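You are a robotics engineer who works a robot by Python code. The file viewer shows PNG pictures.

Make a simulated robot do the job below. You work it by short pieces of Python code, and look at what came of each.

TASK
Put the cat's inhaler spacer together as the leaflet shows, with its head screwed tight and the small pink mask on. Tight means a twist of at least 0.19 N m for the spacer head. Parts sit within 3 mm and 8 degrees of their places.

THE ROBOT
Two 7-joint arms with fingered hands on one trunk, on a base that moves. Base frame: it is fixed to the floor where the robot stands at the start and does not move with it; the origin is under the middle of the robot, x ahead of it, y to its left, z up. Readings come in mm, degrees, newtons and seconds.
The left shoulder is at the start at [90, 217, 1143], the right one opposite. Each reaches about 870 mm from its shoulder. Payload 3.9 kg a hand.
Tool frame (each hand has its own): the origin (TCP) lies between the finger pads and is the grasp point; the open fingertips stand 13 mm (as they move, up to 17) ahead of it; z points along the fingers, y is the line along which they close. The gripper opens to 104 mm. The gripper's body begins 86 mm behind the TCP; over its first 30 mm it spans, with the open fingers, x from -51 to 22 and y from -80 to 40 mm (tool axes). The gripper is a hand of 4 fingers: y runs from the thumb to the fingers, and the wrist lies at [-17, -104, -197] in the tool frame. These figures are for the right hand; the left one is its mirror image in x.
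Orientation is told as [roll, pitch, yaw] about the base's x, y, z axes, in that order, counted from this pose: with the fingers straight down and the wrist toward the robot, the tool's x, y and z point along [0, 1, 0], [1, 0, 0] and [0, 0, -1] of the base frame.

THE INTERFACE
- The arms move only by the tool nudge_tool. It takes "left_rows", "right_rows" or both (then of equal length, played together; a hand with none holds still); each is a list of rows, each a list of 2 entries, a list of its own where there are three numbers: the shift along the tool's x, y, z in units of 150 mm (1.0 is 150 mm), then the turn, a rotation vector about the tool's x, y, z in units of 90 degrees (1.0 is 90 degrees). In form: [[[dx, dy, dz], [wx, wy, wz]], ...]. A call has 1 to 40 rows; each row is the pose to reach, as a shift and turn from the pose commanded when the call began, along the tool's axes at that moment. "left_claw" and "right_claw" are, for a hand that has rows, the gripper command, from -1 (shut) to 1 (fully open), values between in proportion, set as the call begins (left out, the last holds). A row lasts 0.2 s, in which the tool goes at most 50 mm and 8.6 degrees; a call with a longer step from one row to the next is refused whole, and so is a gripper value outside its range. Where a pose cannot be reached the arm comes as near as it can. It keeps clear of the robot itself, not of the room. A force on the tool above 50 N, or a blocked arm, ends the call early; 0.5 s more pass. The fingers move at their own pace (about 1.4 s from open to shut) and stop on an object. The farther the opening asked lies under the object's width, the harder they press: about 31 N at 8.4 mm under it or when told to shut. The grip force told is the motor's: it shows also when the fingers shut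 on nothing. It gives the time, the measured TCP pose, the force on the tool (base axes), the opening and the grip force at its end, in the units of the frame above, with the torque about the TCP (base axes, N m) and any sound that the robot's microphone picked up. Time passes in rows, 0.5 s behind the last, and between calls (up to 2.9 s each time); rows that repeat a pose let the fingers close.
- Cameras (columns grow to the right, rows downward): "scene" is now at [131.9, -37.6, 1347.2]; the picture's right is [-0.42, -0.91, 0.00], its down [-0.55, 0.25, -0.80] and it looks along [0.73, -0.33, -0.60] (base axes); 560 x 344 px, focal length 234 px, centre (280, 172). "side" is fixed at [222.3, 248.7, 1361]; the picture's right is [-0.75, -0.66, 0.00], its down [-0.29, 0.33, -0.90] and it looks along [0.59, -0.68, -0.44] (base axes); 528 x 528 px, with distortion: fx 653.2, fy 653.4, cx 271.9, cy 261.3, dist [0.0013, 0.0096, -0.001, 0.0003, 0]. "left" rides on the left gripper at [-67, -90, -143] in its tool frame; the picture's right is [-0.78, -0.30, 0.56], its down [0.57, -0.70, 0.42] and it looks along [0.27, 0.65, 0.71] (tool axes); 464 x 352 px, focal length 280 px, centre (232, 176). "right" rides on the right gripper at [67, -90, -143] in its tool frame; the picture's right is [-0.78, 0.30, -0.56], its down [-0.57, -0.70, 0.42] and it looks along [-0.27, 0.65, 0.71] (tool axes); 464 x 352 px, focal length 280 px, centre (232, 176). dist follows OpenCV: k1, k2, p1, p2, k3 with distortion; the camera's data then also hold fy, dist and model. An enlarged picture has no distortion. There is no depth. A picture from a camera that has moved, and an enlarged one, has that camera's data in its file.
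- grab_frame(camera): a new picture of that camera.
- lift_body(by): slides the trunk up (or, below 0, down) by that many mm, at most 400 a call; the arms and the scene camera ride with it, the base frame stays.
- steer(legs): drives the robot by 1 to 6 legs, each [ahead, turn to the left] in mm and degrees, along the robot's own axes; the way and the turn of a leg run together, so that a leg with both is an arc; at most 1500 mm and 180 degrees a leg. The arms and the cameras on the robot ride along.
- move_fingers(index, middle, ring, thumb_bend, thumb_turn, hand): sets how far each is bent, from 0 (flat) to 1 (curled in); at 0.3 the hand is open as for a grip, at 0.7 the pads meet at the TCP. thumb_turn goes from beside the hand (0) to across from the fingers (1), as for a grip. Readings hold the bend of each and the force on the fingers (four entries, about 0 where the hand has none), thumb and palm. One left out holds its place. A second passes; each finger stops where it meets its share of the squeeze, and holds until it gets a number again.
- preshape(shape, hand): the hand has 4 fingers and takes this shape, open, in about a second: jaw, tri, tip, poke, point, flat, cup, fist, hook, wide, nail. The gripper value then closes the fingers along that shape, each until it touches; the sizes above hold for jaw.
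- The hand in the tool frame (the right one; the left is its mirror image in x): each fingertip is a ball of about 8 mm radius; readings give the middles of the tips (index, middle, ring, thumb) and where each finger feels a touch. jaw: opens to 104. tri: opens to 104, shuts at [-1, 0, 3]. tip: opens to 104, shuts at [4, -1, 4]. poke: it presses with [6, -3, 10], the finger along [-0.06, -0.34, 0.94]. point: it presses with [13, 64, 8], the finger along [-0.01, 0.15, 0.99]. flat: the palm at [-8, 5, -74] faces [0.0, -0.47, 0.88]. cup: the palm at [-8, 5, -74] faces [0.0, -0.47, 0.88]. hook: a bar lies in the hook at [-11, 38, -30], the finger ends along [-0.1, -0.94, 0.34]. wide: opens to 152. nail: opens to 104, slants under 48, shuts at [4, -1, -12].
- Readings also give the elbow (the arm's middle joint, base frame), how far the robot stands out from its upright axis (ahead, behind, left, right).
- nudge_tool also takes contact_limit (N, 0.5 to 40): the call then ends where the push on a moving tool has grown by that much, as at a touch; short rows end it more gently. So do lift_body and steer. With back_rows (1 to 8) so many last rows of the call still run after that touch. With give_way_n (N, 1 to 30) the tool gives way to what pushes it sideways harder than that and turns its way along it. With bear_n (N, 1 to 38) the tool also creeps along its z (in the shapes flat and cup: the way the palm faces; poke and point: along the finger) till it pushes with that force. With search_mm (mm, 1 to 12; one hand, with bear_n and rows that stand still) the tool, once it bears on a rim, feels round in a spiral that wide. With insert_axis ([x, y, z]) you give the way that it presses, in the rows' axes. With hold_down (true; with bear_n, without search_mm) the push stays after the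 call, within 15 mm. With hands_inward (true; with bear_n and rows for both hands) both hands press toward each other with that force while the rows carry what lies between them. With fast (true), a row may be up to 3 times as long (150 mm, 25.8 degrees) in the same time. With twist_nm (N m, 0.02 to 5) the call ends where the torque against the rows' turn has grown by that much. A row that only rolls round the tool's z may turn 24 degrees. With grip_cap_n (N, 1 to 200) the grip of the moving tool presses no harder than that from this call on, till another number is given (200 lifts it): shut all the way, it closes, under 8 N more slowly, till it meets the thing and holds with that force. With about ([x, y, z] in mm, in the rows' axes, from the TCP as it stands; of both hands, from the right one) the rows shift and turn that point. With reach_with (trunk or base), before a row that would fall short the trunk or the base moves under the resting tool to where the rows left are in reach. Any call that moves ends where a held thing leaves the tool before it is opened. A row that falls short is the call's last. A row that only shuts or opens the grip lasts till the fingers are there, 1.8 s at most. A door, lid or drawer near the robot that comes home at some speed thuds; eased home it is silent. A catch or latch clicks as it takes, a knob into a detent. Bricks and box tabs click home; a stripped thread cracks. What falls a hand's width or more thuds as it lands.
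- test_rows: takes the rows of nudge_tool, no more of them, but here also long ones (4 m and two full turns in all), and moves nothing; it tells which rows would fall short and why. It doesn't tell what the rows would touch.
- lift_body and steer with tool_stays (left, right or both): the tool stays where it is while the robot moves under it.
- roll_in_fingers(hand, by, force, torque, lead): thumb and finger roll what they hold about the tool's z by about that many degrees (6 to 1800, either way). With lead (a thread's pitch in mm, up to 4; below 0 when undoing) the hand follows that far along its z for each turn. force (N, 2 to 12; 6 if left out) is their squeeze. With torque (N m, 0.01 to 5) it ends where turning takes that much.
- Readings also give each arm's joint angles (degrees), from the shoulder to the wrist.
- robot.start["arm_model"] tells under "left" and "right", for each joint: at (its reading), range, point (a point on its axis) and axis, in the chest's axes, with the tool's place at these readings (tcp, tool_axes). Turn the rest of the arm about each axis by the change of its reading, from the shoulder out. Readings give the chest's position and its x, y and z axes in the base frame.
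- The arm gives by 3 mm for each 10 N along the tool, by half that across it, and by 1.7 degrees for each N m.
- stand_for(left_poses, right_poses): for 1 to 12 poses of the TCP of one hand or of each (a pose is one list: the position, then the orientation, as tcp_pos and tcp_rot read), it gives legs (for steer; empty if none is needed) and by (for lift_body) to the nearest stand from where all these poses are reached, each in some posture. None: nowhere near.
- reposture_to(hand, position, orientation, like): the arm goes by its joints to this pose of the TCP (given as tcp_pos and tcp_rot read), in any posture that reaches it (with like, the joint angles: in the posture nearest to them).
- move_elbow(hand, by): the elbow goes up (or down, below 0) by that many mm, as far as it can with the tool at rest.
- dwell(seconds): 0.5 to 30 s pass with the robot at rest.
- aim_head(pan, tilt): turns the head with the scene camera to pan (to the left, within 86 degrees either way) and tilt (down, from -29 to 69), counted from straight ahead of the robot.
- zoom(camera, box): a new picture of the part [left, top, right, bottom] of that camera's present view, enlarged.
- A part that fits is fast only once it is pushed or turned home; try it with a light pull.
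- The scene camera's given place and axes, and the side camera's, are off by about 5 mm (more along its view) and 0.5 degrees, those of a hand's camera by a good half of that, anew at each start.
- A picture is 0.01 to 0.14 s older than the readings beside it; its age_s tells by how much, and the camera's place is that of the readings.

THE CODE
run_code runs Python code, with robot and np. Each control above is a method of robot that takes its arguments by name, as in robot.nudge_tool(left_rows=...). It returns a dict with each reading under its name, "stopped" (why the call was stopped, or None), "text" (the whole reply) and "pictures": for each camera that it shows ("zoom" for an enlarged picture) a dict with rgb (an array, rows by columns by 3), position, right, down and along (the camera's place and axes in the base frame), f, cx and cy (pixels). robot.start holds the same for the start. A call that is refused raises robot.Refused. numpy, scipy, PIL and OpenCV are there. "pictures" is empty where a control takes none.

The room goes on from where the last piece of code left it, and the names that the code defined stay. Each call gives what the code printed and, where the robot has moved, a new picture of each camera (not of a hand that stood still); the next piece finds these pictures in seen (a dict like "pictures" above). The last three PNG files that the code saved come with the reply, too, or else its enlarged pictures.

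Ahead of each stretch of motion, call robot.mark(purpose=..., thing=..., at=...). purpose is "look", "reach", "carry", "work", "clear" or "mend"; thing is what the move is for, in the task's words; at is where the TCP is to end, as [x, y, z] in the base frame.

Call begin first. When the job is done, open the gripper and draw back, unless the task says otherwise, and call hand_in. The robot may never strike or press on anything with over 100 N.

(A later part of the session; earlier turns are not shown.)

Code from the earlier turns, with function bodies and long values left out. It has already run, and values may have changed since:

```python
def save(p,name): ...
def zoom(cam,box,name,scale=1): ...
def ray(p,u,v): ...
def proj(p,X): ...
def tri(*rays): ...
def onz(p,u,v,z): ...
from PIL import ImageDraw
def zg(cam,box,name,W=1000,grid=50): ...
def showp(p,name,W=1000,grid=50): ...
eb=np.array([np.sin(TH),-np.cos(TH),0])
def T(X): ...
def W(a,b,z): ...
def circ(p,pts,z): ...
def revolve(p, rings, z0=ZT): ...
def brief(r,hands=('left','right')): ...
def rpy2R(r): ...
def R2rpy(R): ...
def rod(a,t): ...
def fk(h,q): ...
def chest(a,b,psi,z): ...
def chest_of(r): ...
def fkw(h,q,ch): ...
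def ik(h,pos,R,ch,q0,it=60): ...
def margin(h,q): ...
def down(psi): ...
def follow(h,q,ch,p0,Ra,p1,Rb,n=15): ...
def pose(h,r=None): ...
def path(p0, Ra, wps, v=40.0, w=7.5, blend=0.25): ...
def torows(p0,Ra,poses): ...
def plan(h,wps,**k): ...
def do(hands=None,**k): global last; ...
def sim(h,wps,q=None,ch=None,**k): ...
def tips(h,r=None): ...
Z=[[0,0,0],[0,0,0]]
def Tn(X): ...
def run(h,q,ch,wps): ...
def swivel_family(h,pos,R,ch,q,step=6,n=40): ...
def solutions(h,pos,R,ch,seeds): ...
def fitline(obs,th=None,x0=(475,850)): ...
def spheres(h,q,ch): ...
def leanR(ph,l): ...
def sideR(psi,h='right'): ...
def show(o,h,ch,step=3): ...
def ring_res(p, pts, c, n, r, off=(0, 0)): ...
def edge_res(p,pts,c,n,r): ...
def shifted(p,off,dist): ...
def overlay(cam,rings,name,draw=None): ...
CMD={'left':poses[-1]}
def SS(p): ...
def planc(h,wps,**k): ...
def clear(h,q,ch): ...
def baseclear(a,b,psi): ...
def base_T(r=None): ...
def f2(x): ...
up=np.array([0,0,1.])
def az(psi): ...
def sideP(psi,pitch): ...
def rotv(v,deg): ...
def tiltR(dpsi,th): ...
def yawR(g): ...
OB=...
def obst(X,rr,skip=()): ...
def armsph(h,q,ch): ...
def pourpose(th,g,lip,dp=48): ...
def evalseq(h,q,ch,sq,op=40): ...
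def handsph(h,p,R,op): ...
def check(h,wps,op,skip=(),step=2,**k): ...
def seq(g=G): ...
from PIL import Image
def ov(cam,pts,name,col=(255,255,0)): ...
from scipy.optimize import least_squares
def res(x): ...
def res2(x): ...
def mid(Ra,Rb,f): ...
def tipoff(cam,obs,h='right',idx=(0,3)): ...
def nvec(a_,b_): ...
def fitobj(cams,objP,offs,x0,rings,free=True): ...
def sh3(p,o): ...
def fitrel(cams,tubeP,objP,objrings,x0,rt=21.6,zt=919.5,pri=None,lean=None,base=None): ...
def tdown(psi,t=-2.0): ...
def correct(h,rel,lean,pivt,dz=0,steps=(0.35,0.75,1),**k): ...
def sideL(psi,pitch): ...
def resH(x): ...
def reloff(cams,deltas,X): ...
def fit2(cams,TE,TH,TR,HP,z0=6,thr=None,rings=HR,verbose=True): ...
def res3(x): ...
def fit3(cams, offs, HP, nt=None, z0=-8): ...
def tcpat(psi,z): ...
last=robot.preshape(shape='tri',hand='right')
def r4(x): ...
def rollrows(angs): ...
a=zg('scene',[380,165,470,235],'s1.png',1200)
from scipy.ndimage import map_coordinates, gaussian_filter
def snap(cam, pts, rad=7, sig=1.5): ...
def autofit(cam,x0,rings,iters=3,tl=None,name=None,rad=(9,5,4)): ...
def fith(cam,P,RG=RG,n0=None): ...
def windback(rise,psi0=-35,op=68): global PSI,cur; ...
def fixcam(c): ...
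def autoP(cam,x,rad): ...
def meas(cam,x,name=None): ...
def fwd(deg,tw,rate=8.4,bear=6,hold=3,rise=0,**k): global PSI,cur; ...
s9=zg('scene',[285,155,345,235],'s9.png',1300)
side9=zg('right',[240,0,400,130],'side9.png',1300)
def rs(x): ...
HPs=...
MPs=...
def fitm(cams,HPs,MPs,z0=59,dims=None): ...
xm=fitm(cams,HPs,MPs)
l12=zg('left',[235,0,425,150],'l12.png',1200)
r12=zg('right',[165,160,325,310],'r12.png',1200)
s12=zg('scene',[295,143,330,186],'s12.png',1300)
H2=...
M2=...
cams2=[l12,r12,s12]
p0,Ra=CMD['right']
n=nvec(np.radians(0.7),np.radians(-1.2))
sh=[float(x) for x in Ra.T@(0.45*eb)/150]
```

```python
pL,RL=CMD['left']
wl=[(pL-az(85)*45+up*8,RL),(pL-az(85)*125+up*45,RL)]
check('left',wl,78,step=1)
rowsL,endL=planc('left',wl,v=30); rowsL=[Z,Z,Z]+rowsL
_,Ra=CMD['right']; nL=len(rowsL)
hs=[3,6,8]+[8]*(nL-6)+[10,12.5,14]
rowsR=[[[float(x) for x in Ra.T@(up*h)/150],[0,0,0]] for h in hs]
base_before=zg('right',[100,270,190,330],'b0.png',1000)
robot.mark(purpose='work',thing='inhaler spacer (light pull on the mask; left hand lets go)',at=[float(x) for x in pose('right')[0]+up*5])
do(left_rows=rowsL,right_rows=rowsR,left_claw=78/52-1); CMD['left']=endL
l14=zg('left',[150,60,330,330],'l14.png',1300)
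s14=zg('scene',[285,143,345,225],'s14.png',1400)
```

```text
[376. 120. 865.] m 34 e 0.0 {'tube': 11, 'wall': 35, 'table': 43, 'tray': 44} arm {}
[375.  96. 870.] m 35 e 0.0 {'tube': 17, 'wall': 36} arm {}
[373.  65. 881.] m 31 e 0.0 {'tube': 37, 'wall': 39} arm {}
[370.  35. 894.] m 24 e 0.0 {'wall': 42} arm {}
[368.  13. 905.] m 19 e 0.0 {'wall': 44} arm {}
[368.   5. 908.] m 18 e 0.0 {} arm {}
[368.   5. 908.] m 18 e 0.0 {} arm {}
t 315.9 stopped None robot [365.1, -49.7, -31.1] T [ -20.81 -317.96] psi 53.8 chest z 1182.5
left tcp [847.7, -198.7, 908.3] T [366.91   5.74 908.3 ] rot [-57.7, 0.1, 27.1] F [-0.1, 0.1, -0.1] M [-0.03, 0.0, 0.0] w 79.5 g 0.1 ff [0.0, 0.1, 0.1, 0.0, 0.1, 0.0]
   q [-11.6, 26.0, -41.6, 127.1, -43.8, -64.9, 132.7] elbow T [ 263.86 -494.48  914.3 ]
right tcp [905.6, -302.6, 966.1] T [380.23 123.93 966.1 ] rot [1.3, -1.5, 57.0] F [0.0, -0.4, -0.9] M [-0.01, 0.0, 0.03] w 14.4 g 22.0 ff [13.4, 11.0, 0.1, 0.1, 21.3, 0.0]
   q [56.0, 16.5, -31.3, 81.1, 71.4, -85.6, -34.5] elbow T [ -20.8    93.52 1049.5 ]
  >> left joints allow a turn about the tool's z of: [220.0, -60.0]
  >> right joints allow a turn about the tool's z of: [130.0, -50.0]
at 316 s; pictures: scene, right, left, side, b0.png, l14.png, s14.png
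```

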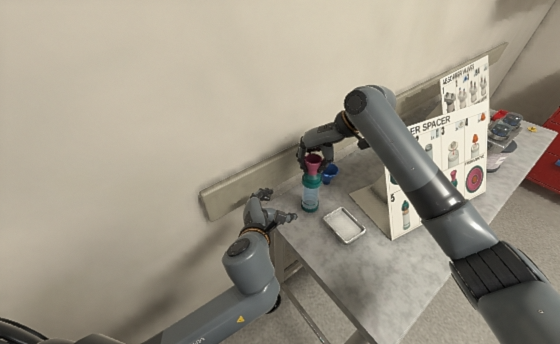

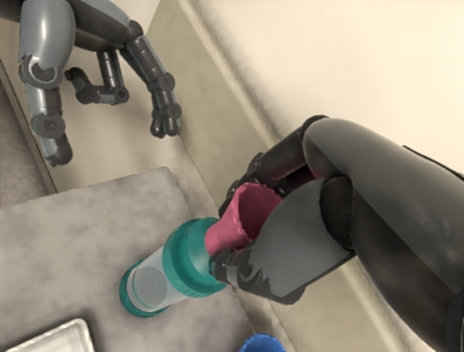

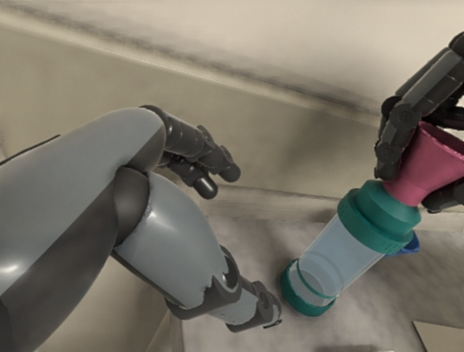

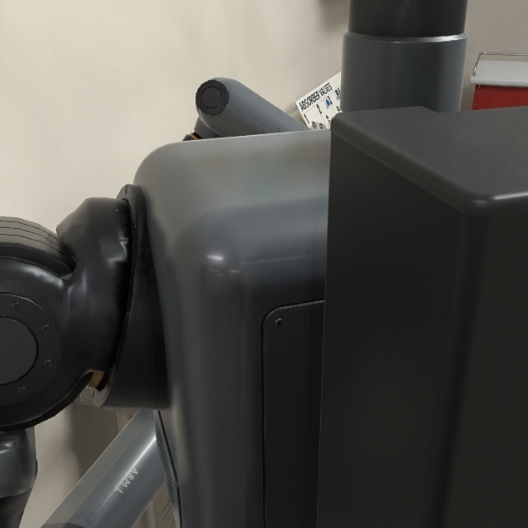

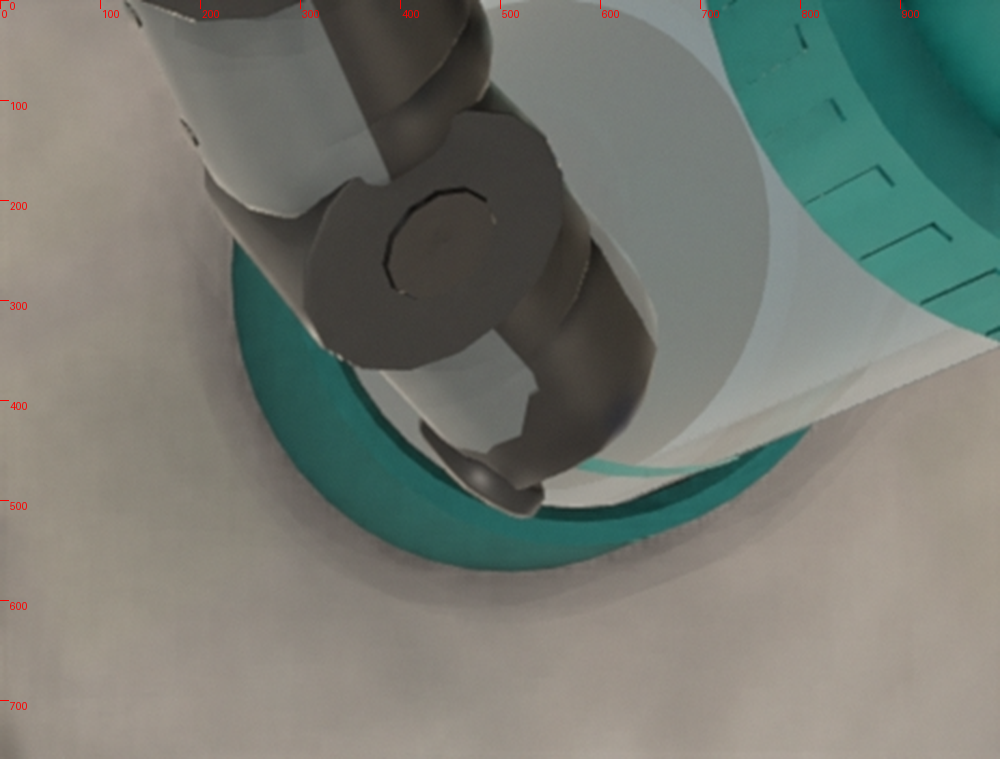

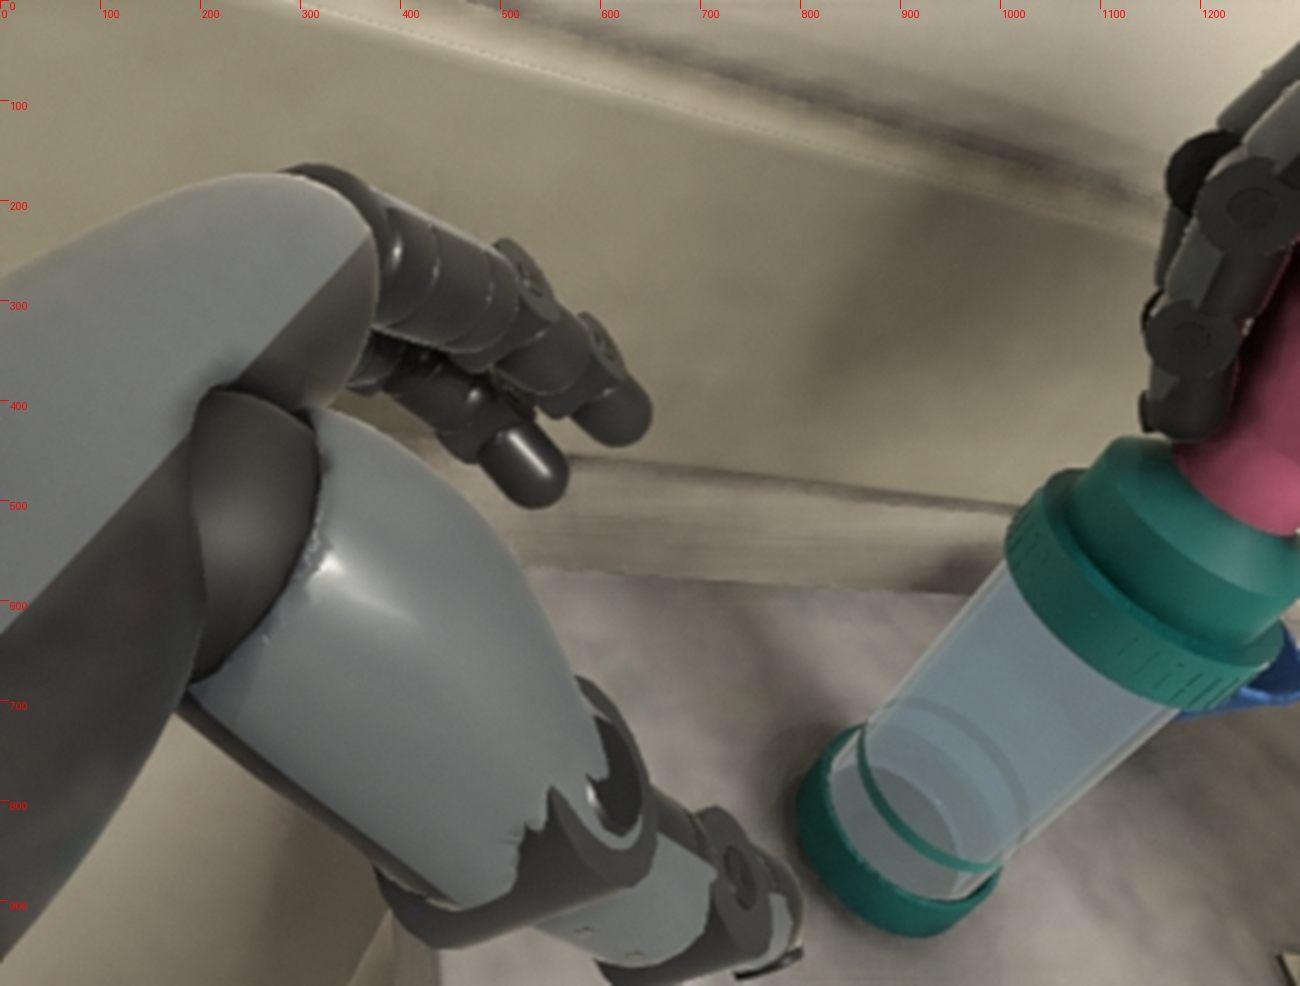

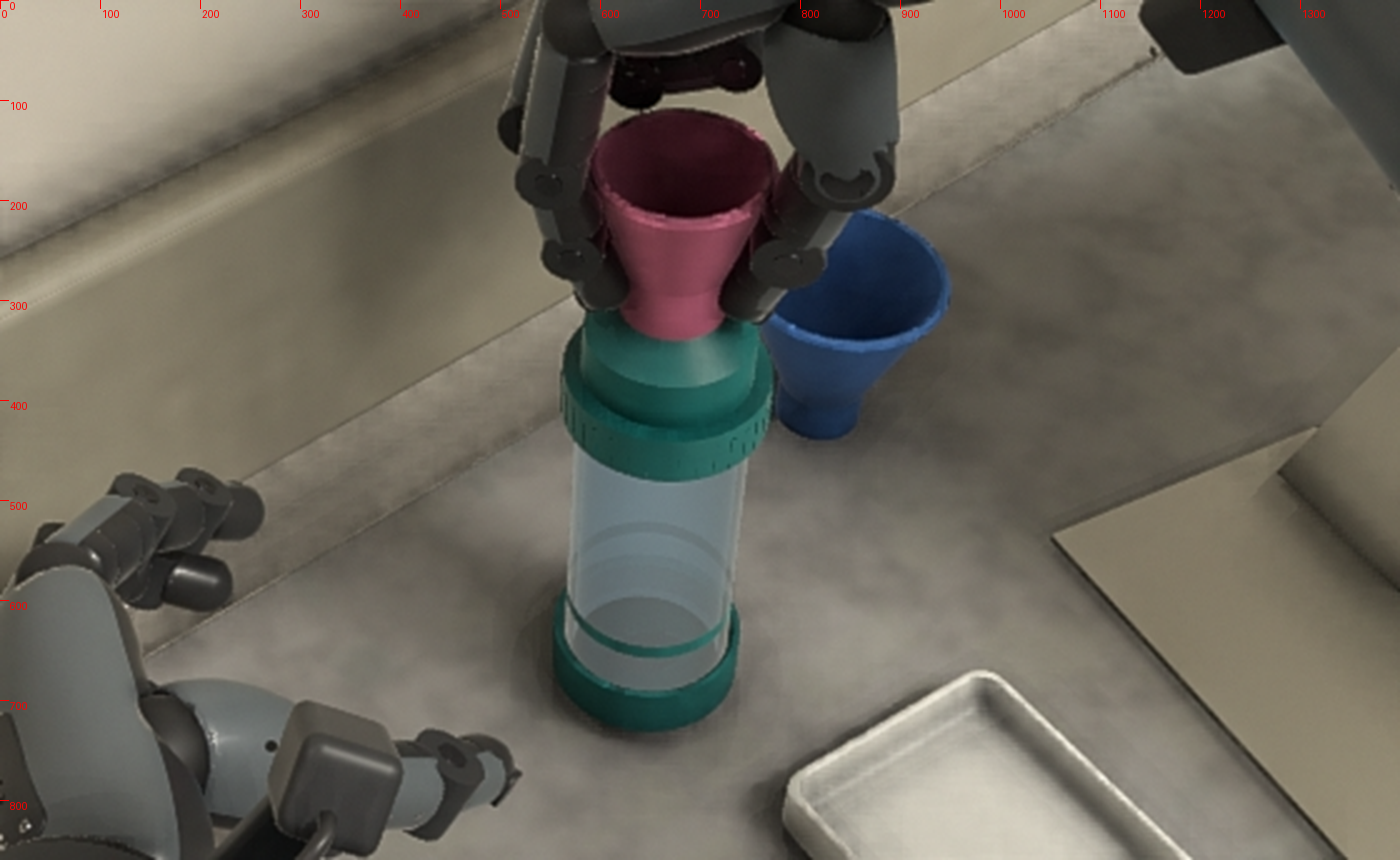

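```python
s15=zg('scene',[285,155,345,235],'s15.png',1300)
l15=zg('left',[265,110,463,330],'l15.png',1400)
b1=zg('right',[100,270,190,330],'b1.png',1000)
A_=Image.fromarray(s9['rgb']).crop((480,100,780,620)).resize((600,1040),Image.LANCZOS); B_=Image.fromarray(s15['rgb']).crop((480,100,780,620)).resize((600,1040),Image.LANCZOS)
im=Image.new('RGB',(1200,1040)); im.paste(A_,(0,0)); im.paste(B_,(600,0)); d=ImageDraw.Draw(im)
for y in (490,954): d.line([(0,y),(1200,y)],fill=(255,0,0))
im.save('cmp.png')
```

```text
at 316 s; pictures: l15.png, b1.png, cmp.png
```

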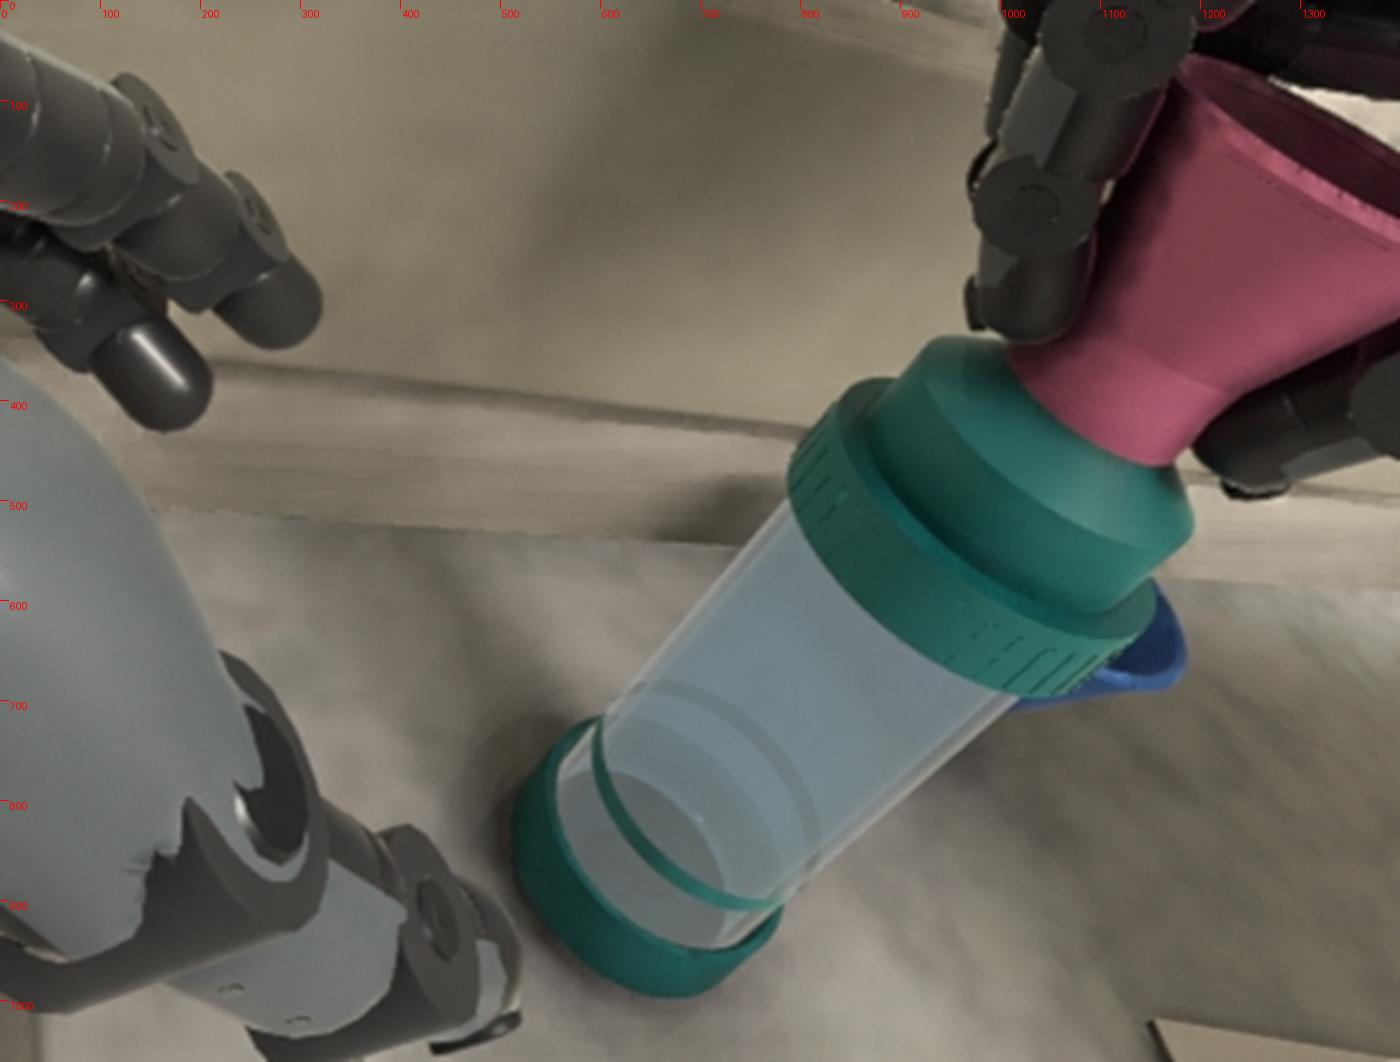

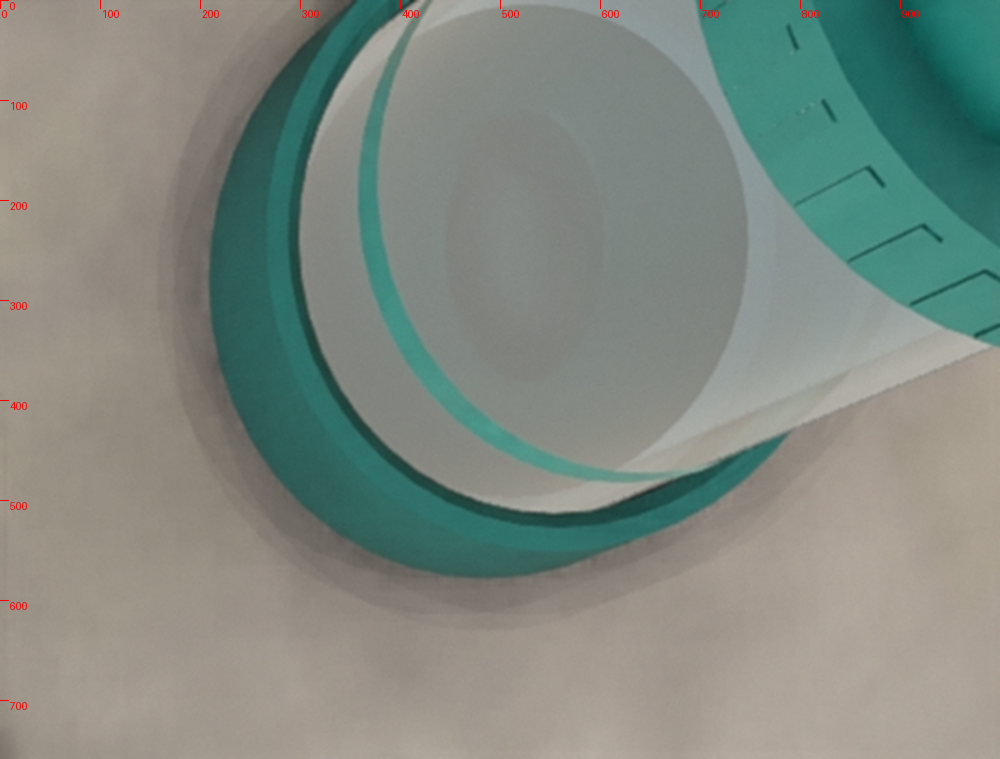

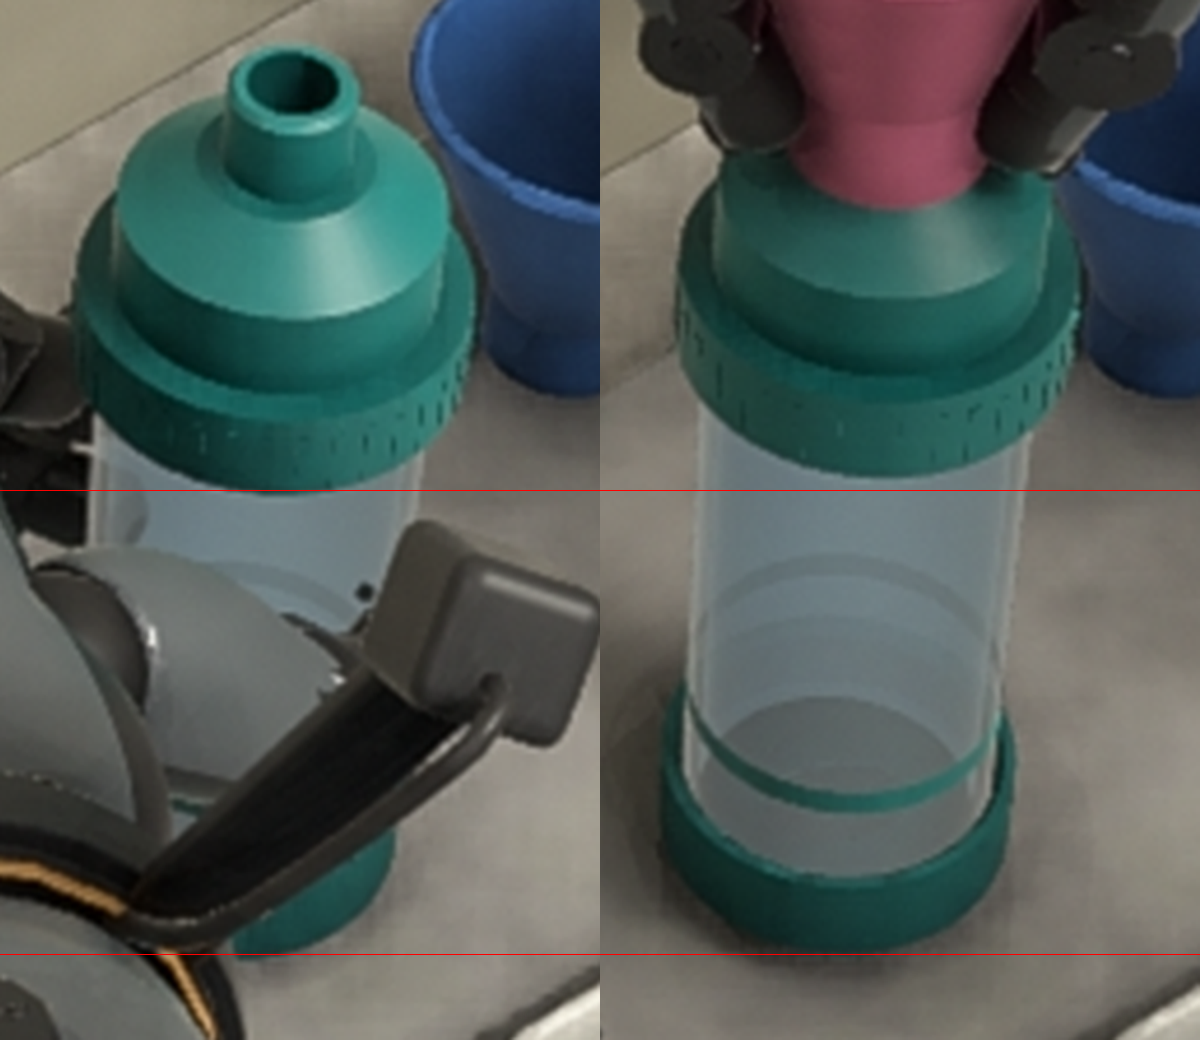

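```python
def stack(views,label):
    keys=sorted({k for _,P in views for k in P}); hk=[k for k in ('bb','btop','band','mb') if k in keys]
    h0=dict(bb=-108,btop=-94,band=-80,mb=37); nc=len(views)
    def res(x):
        c=W(*x[:3]); n=nvec(x[3],x[4]); H=dict(zip(hk,x[6:6+len(hk)])); r=[]
        for i,(cam,P) in enumerate(views):
            o=x[6+len(hk)+3*i:][:3]; cam=sh3(cam,o)
            for k,pts in P.items():
                if k=='e': r+=edge_res(cam,pts,c,n,23.6); continue
                h,rr={'sb':(0,27.52),'st':(14.86,27.52),'bt':(29.53,22.58)}.get(k) or (H[k],{'bb':x[5],'btop':x[5],'band':23.7,'mb':13.9}[k])
                r+=ring_res(cam,pts,c+n*h,n,rr)
            r+=list(o*0.03)
        return np.array(r)
    X0=np.r_[378,126,910,.001,.001,27,[h0[k] for k in hk],np.full(3*nc,.1)]
    s=least_squares(res,X0,x_scale=np.r_[1,1,1,.02,.02,np.ones(len(X0)-5)],loss='soft_l1',f_scale=0.3); x=s.x
    print(label,x[:3].round(1),'lean',np.degrees(x[3:5]).round(1),'rb',x[5].round(1),dict(zip(hk,x[6:6+len(hk)].round(2))),'rms',np.sqrt(np.mean(s.fun**2)).round(2))
    return x
def sn(c,P,rad=6): return {k:(snap(c,v,rad) if k!='e' else snap(c,v[:len(v)//2],rad)+snap(c,v[len(v)//2:],rad)) for k,v in P.items()}
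P9=sn(side9,dict(bb=[(172,765),(182,810),(215,862),(260,905),(305,932),(340,938)],btop=[(232,730),(245,775),(280,823),(325,862),(370,884),(405,887)],band=[(289,660),(302,705),(335,755),(380,797),(425,821),(455,825)],
   sb=[(604,310),(625,355),(665,415),(720,472),(775,514),(815,532)],bt=[(782,140),(797,185),(835,240),(885,295),(935,338),(970,358)],e=[(320,598),(345,575),(375,547),(620,692),(670,647),(730,593)]))
P15=sn(l15,dict(bb=[(513,850),(525,892),(555,938),(600,976),(645,995),(680,997)],btop=[(548,800),(558,845),(588,892),(630,932),(675,954),(715,958)],band=[(592,760),(603,802),(632,847),(672,884),(718,906),(750,911)],
   sb=[(790,500),(810,545),(850,600),(905,648),(965,681),(1020,697)],bt=[(922,360),(945,405),(990,455),(1050,502),(1110,533),(1160,545)],mb=[(1012,368),(1035,398),(1075,430),(1115,455),(1150,465)],e=[(640,672),(690,614),(750,545),(850,838),(910,788),(980,732)]))
PS=sn(s14,dict(bb=[(558,682),(578,710),(610,726),(645,731),(682,724),(715,706)],btop=[(565,660),(590,686),(620,696),(650,698),(690,690),(720,667)],band=[(575,625),(600,645),(625,655),(655,658),(690,651),(718,632)],
   sb=[(575,445),(600,465),(635,478),(670,482),(705,477),(740,462)],bt=[(592,352),(615,374),(645,384),(675,387),(705,383),(735,368)],mb=[(628,322),(645,334),(673,340),(700,335),(718,324)]),4)
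_=stack([(side9,P9)],'standing'); _=stack([(l15,P15)],'hanging left'); _=stack([(s14,PS)],'hanging scene'); xs_=stack([(l15,P15),(s14,PS)],'hanging both')
```

```text
standing [375.4 130.1 904.5] lean [ 1.8 -0.8] rb 25.1 {'bb': np.float64(-108.01), 'btop': np.float64(-91.2), 'band': np.float64(-76.4)} rms 0.46
hanging left [372.  125.  916.2] lean [ 1.9 -1. ] rb 26.1 {'bb': np.float64(-107.84), 'btop': np.float64(-90.46), 'band': np.float64(-76.38), 'mb': np.float64(37.46)} rms 0.41
hanging scene [346.5  94.2 966.6] lean [-2.8 -5.9] rb 26.2 {'bb': np.float64(-118.76), 'btop': np.float64(-99.41), 'band': np.float64(-83.93), 'mb': np.float64(36.0)} rms 0.37
hanging both [371.4 124.3 918.9] lean [ 2.  -0.7] rb 26.5 {'bb': np.float64(-106.81), 'btop': np.float64(-89.84), 'band': np.float64(-76.11), 'mb': np.float64(37.57)} rms 0.42
at 316 s; pictures: none, as the robot has not moved
```

```python
CMD['right']=pose('right')
robot.mark(purpose='carry',thing='inhaler spacer',at=[float(x) for x in CMD['right'][0]-up*5])
correct('right',[0,0],[1.3,-0.9],[0,-2.7,4],dz=6.5,steps=(0.55,0.75,0.9,1),contact_limit=2)
print(last['right_fingertips'])
p0,Ra=CMD['right']
OB['tube']=(np.array([378.,125.]),26,992)
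wps=[(p0+up*62,Ra),(W(300,110,1045),down(-20)),(W(240,90,1030),down(-5))]
check('right',wps,80,step=1)
rows,end=planc('right',wps); print(robot.test_rows(right_rows=rows)['text'])
```

```text
t 317.8 stopped stopped in row 4 (right hand): the force on the tool changed by as much as was asked; the commanded pose now lies on the row's line, as far along as the tool got robot [365.0, -49.7, -31.1] T [ -20.9 -318. ] psi 53.8 chest z 1182.5
right tcp [903.3, -303.2, 961.1] T [377.87 123.6  961.1 ] rot [1.2, -3.4, 57.0] F [0.0, -0.5, 0.1] M [0.0, 0.0, 0.01] w 14.4 g 22.3 ff [13.2, 11.2, 0.0, 0.0, 21.8, 0.0]
   q [54.5, 16.7, -30.6, 81.7, 71.9, -84.4, -35.5] elbow T [ -21.96   94.98 1046.9 ]
  >> right joints allow a turn about the tool's z of: [130.0, -50.0]
  >> stopped in row 4 (right hand): the force on the tool changed by as much as was asked; the commanded pose now lies on the row's line, as far along as the tool got
[[7.9, 15.3, 4.2], [-10.9, 11.5, 4.0], [-29.9, -4.4, -64.2], [-0.5, -20.6, 2.7]]
[377. 124. 970.] m 30 e 0.0 {'tube': 4, 'wall': 42} arm {}
[376. 124. 997.] m 28 e 0.0 {'tube': 13} arm {}
[ 360.  121. 1022.] m 25 e 0.0 {'tube': 22} arm {}
[ 331.  115. 1036.] m 24 e 0.0 {'tube': 33} arm {}
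[ 298.  108. 1040.] m 22 e 0.0 {'tube': 38} arm {}
[ 268.   99. 1037.] m 21 e 0.0 {} arm {}
[ 247.   92. 1032.] m 18 e 0.0 {} arm {}
[ 240.   90. 1030.] m 16 e 0.0 {} arm {}
[ 240.   90. 1030.] m 16 e 0.0 {} arm {}
every row is in reach
right fingertips at the last pose, as now bent (base frame): [[775.0, -312.0, 1026.0], [781.0, -330.0, 1026.0], [776.0, -354.0, 1095.0], [746.0, -336.0, 1028.0]]
at 318 s; pictures: scene, right, side
```

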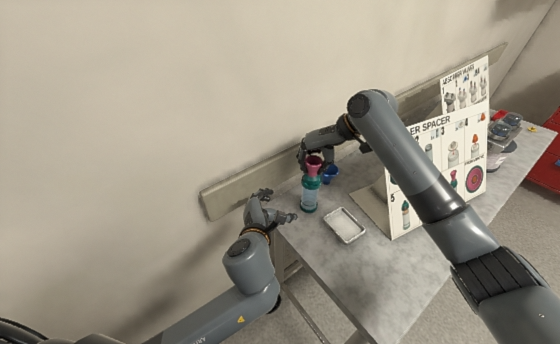

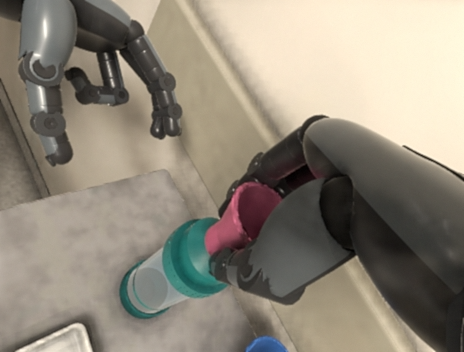

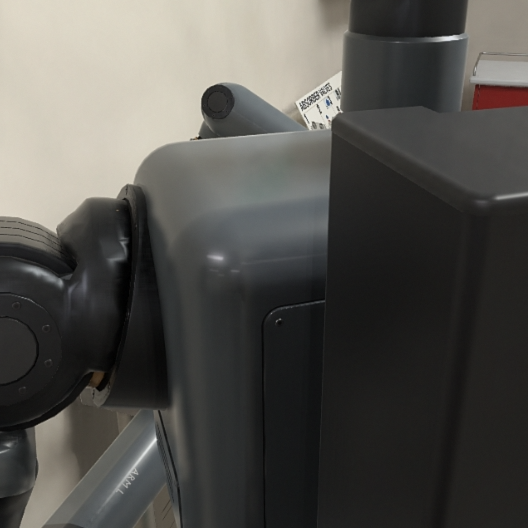

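```python
p0,Ra=CMD['right']
wps=[(p0+up*72,Ra),(W(265,105,1042),down(-25))]
rows,end=planc('right',wps,v=30)
robot.mark(purpose='clear',thing='inhaler spacer',at=[float(x) for x in end[0]])
do(right_rows=[Z,Z,Z,Z]+rows,right_claw=86/52-1,hands=('left','right')); CMD['right']=end
l16=zg('left',[265,110,463,330],'l16.png',1400)
s16=zg('scene',[280,140,380,250],'s16.png',1400)
r16=zg('right',[170,60,464,290],'r16.png',1300)
```

```text
t 322.1 stopped None robot [365.1, -49.7, -31.1] T [ -20.81 -317.96] psi 53.8 chest z 1182.5
left tcp [847.5, -198.8, 908.0] T [366.68   5.75 908.  ] rot [-57.8, 0.1, 27.1] F [-0.4, 0.3, -0.2] M [-0.01, 0.03, 0.0] w 79.5 g 0.0 ff [0.0, 0.0, 0.1, 0.0, 0.1, 0.1]
   q [-11.6, 26.0, -41.6, 127.0, -43.8, -64.9, 132.7] elbow T [ 263.86 -494.48  914.3 ]
right tcp [794.1, -328.3, 1042.3] T [ 267.45  104.61 1042.3 ] rot [-0.1, 0.1, 47.6] F [-1.5, -0.1, 0.0] M [0.02, -0.03, 0.02] w 88.0 g 0.1 ff [0.0, 0.0, 0.0, 0.0, 0.0, 0.1]
   q [45.3, 28.9, -22.3, 114.3, 72.2, -96.5, -13.1] elbow T [ -98.94  113.95 1029.8 ]
  >> right joints allow a turn about the tool's z of: [170.0, -160.0]
at 322 s; pictures: scene, right, side, l16.png, s16.png, r16.png
```

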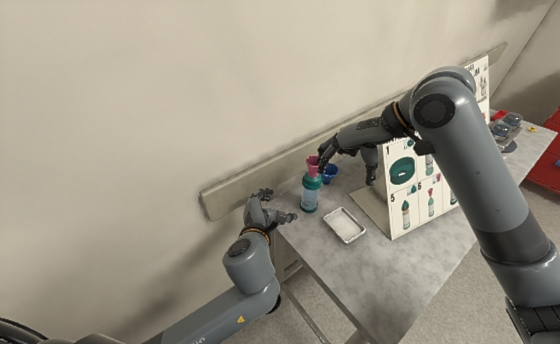

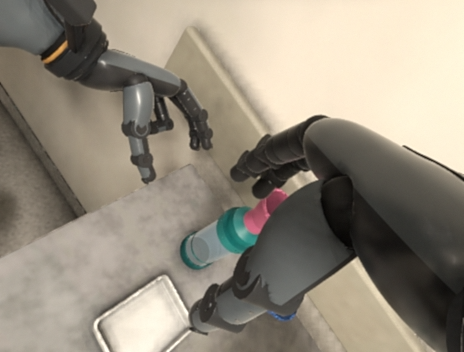

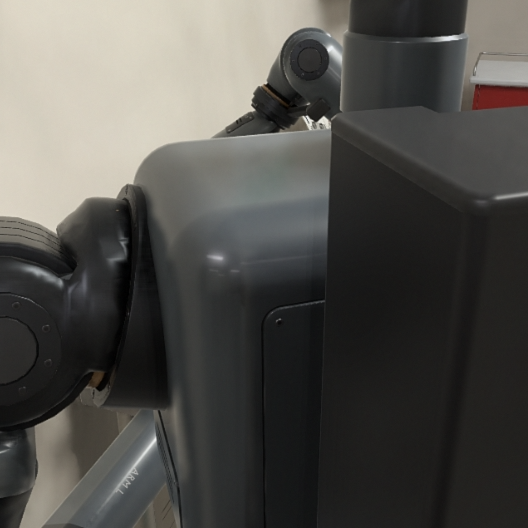

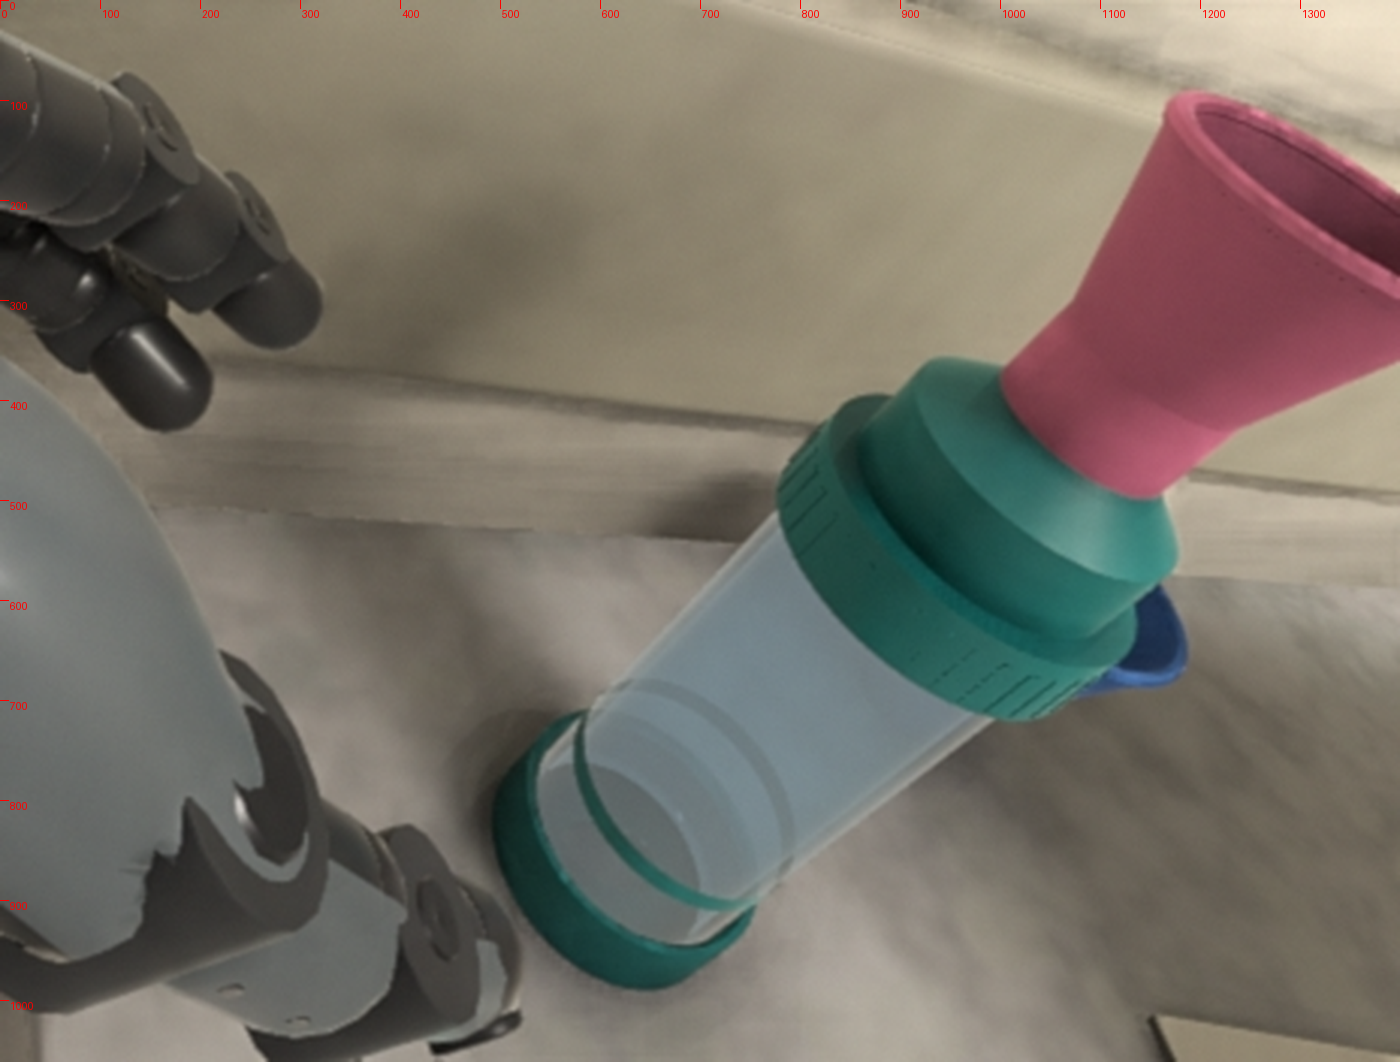

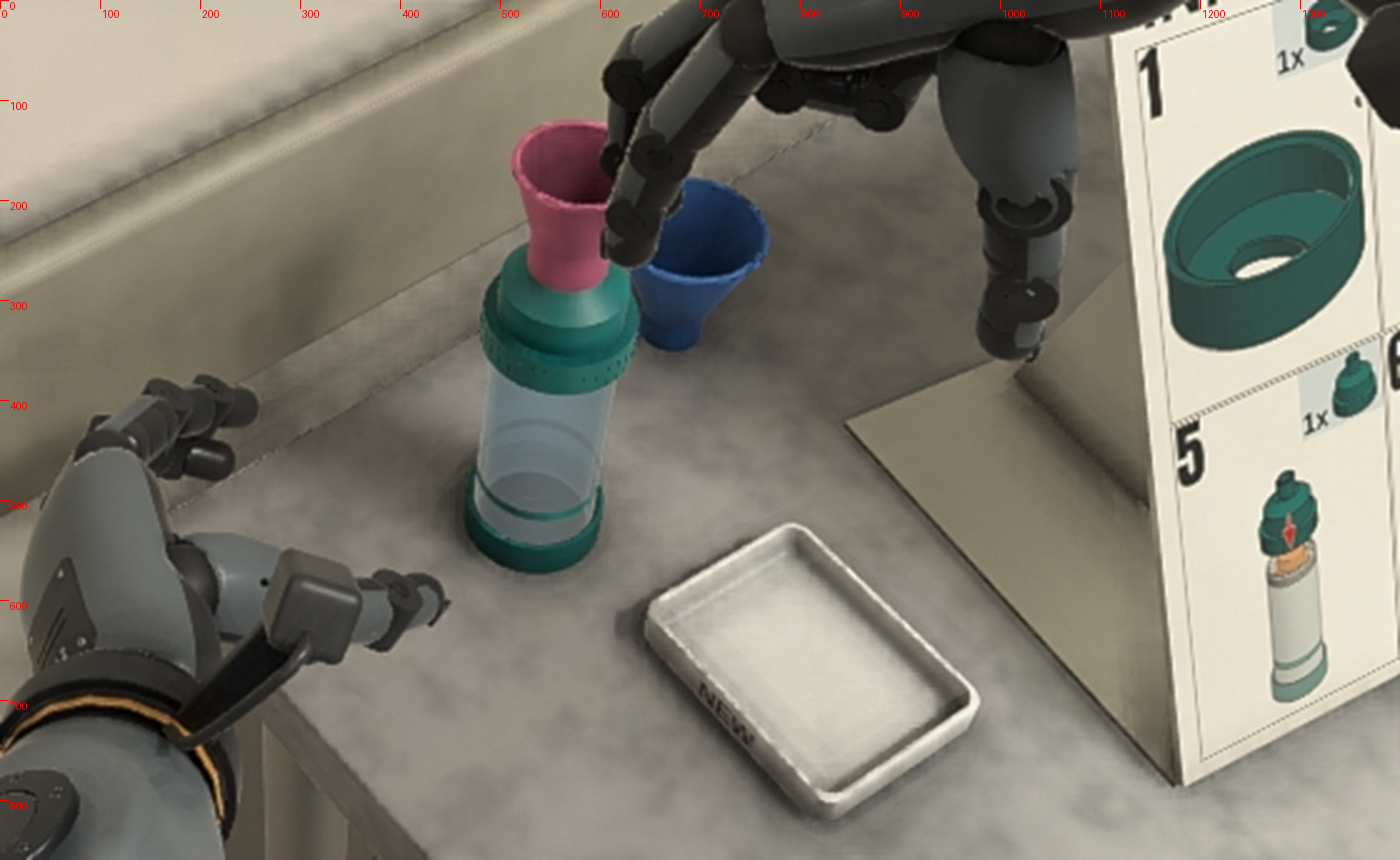

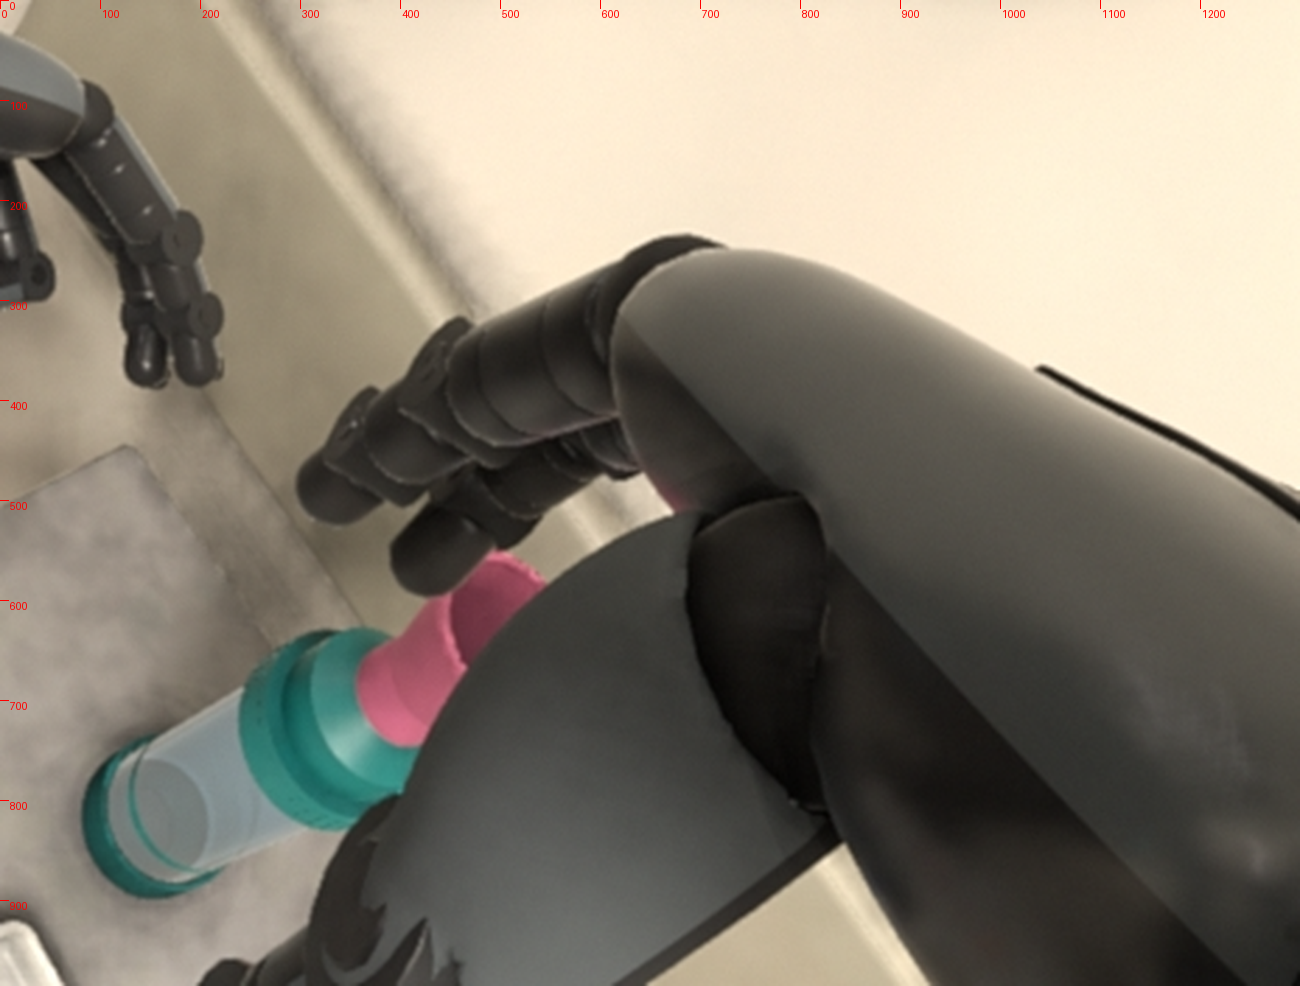

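```python
P16=sn(l16,dict(bb=[(494,840),(505,882),(535,928),(580,967),(625,987),(660,989)],btop=[(530,795),(540,840),(568,885),(608,925),(652,948),(692,952)],band=[(574,757),(584,800),(612,845),(650,883),(695,907),(727,912)],
   sb=[(779,515),(797,562),(836,618),(890,668),(948,703),(1005,721)],bt=[(914,382),(935,430),(980,483),(1038,532),(1098,568),(1145,583)],mb=[(1004,395),(1027,428),(1066,461),(1106,487),(1142,498)],e=[(622,670),(680,612),(740,553),(830,842),(890,797),(960,744)]),8)
_=stack([(l16,P16)],'final')
print(type(a), a['rgb'].shape)
im=Image.fromarray(a['rgb']).crop((820,30,1000,440)).resize((540,1230),Image.LANCZOS); d=ImageDraw.Draw(im)
for y in range(0,1230,100): d.line([(0,y),(10,y)],fill=(255,0,0)); d.text((12,y),str(y),fill=(255,0,0))
for x in range(0,540,100): d.line([(x,0),(x,10)],fill=(255,0,0)); d.text((x,12),str(x),fill=(255,0,0))
im.save('lf.png'); LF=dict(rgb=np.array(Image.fromarray(a['rgb']).crop((820,30,1000,440)).resize((540,1230),Image.LANCZOS)))
```

```text
final [371.3 125.4 911.4] lean [-0.5 -0.4] rb 26.6 {'bb': np.float64(-107.02), 'btop': np.float64(-88.14), 'band': np.float64(-76.62), 'mb': np.float64(37.66)} rms 0.52
<class 'dict'> (737, 1200, 3)
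at 322 s; pictures: lf.png
```

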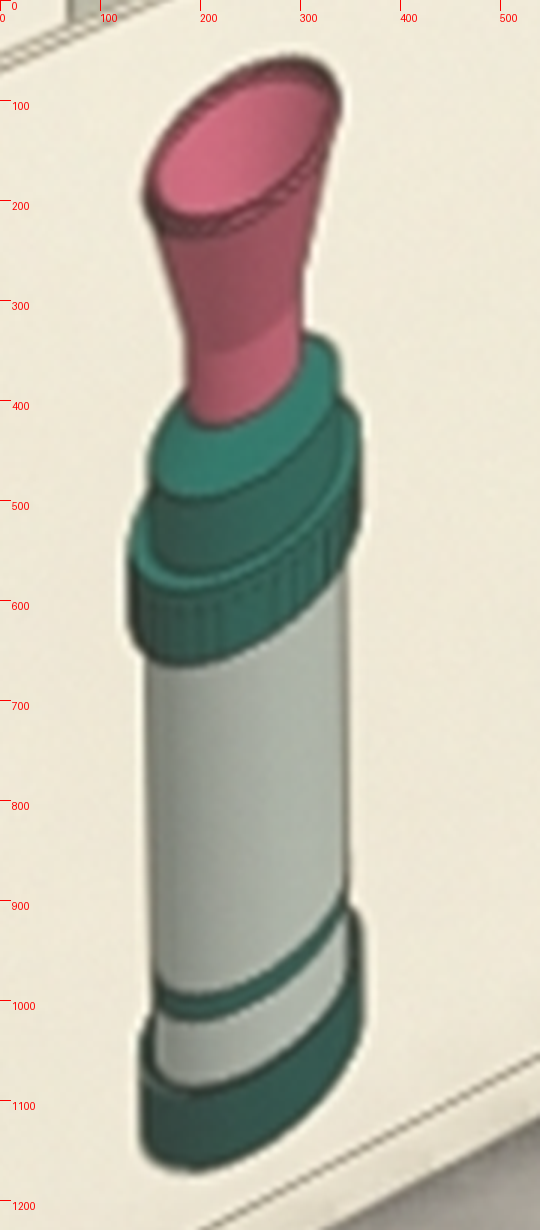

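```python
col=LF['rgb'][:,243:251].astype(float).mean(1); g=np.linalg.norm(np.gradient(gaussian_filter(col,(2,0)),axis=0),axis=1); lum=gaussian_filter(col.sum(1),2)
from scipy.signal import find_peaks
print('dark lines',find_peaks(-lum,prominence=8)[0]); print('edges',find_peaks(g,prominence=1.0)[0])
D=[(82.5,-23,0,66),(82.5,23,0,212),(37.5,13.9,0,418),(29.5,22.6,0,487),(14.86,27.5,0,573),(0,27.5,0,644),(-76.4,23.7,1,1002),(-90.5,26.3,1,1077),(-107.8,26.3,1,1152)]
def rs(x): return [ (lambda u:(x[0]*u+x[1])/(x[2]*u+1))((h+x[4]*k)*np.cos(x[3])-r*np.sin(x[3]))-y for h,r,k,y in D]
s=least_squares(rs,[-6,570,0,0.5,0],x_scale=[1,10,1e-4,.05,1]); print(s.x,np.round(s.fun,1))
```

```text
dark lines [  77  174  207  223  334  419  486  555  576  641  902  998 1037 1081
 1146 1183 1210]
edges [  64   88  201  211  219  227  345  412  481  490  551  562  572  580
  649  967  981 1008 1018 1072 1085 1157 1173 1192 1204 1215 1224]
[ -6.07 565.23  -0.     0.54  -1.44] [ 0.   0.5  0.1 -2.1 -0.4  1.8  1.7 -2.1  0.5]
at 322 s; pictures: none, as the robot has not moved
```

Request:
hand_in()

```text
Handed in.
```

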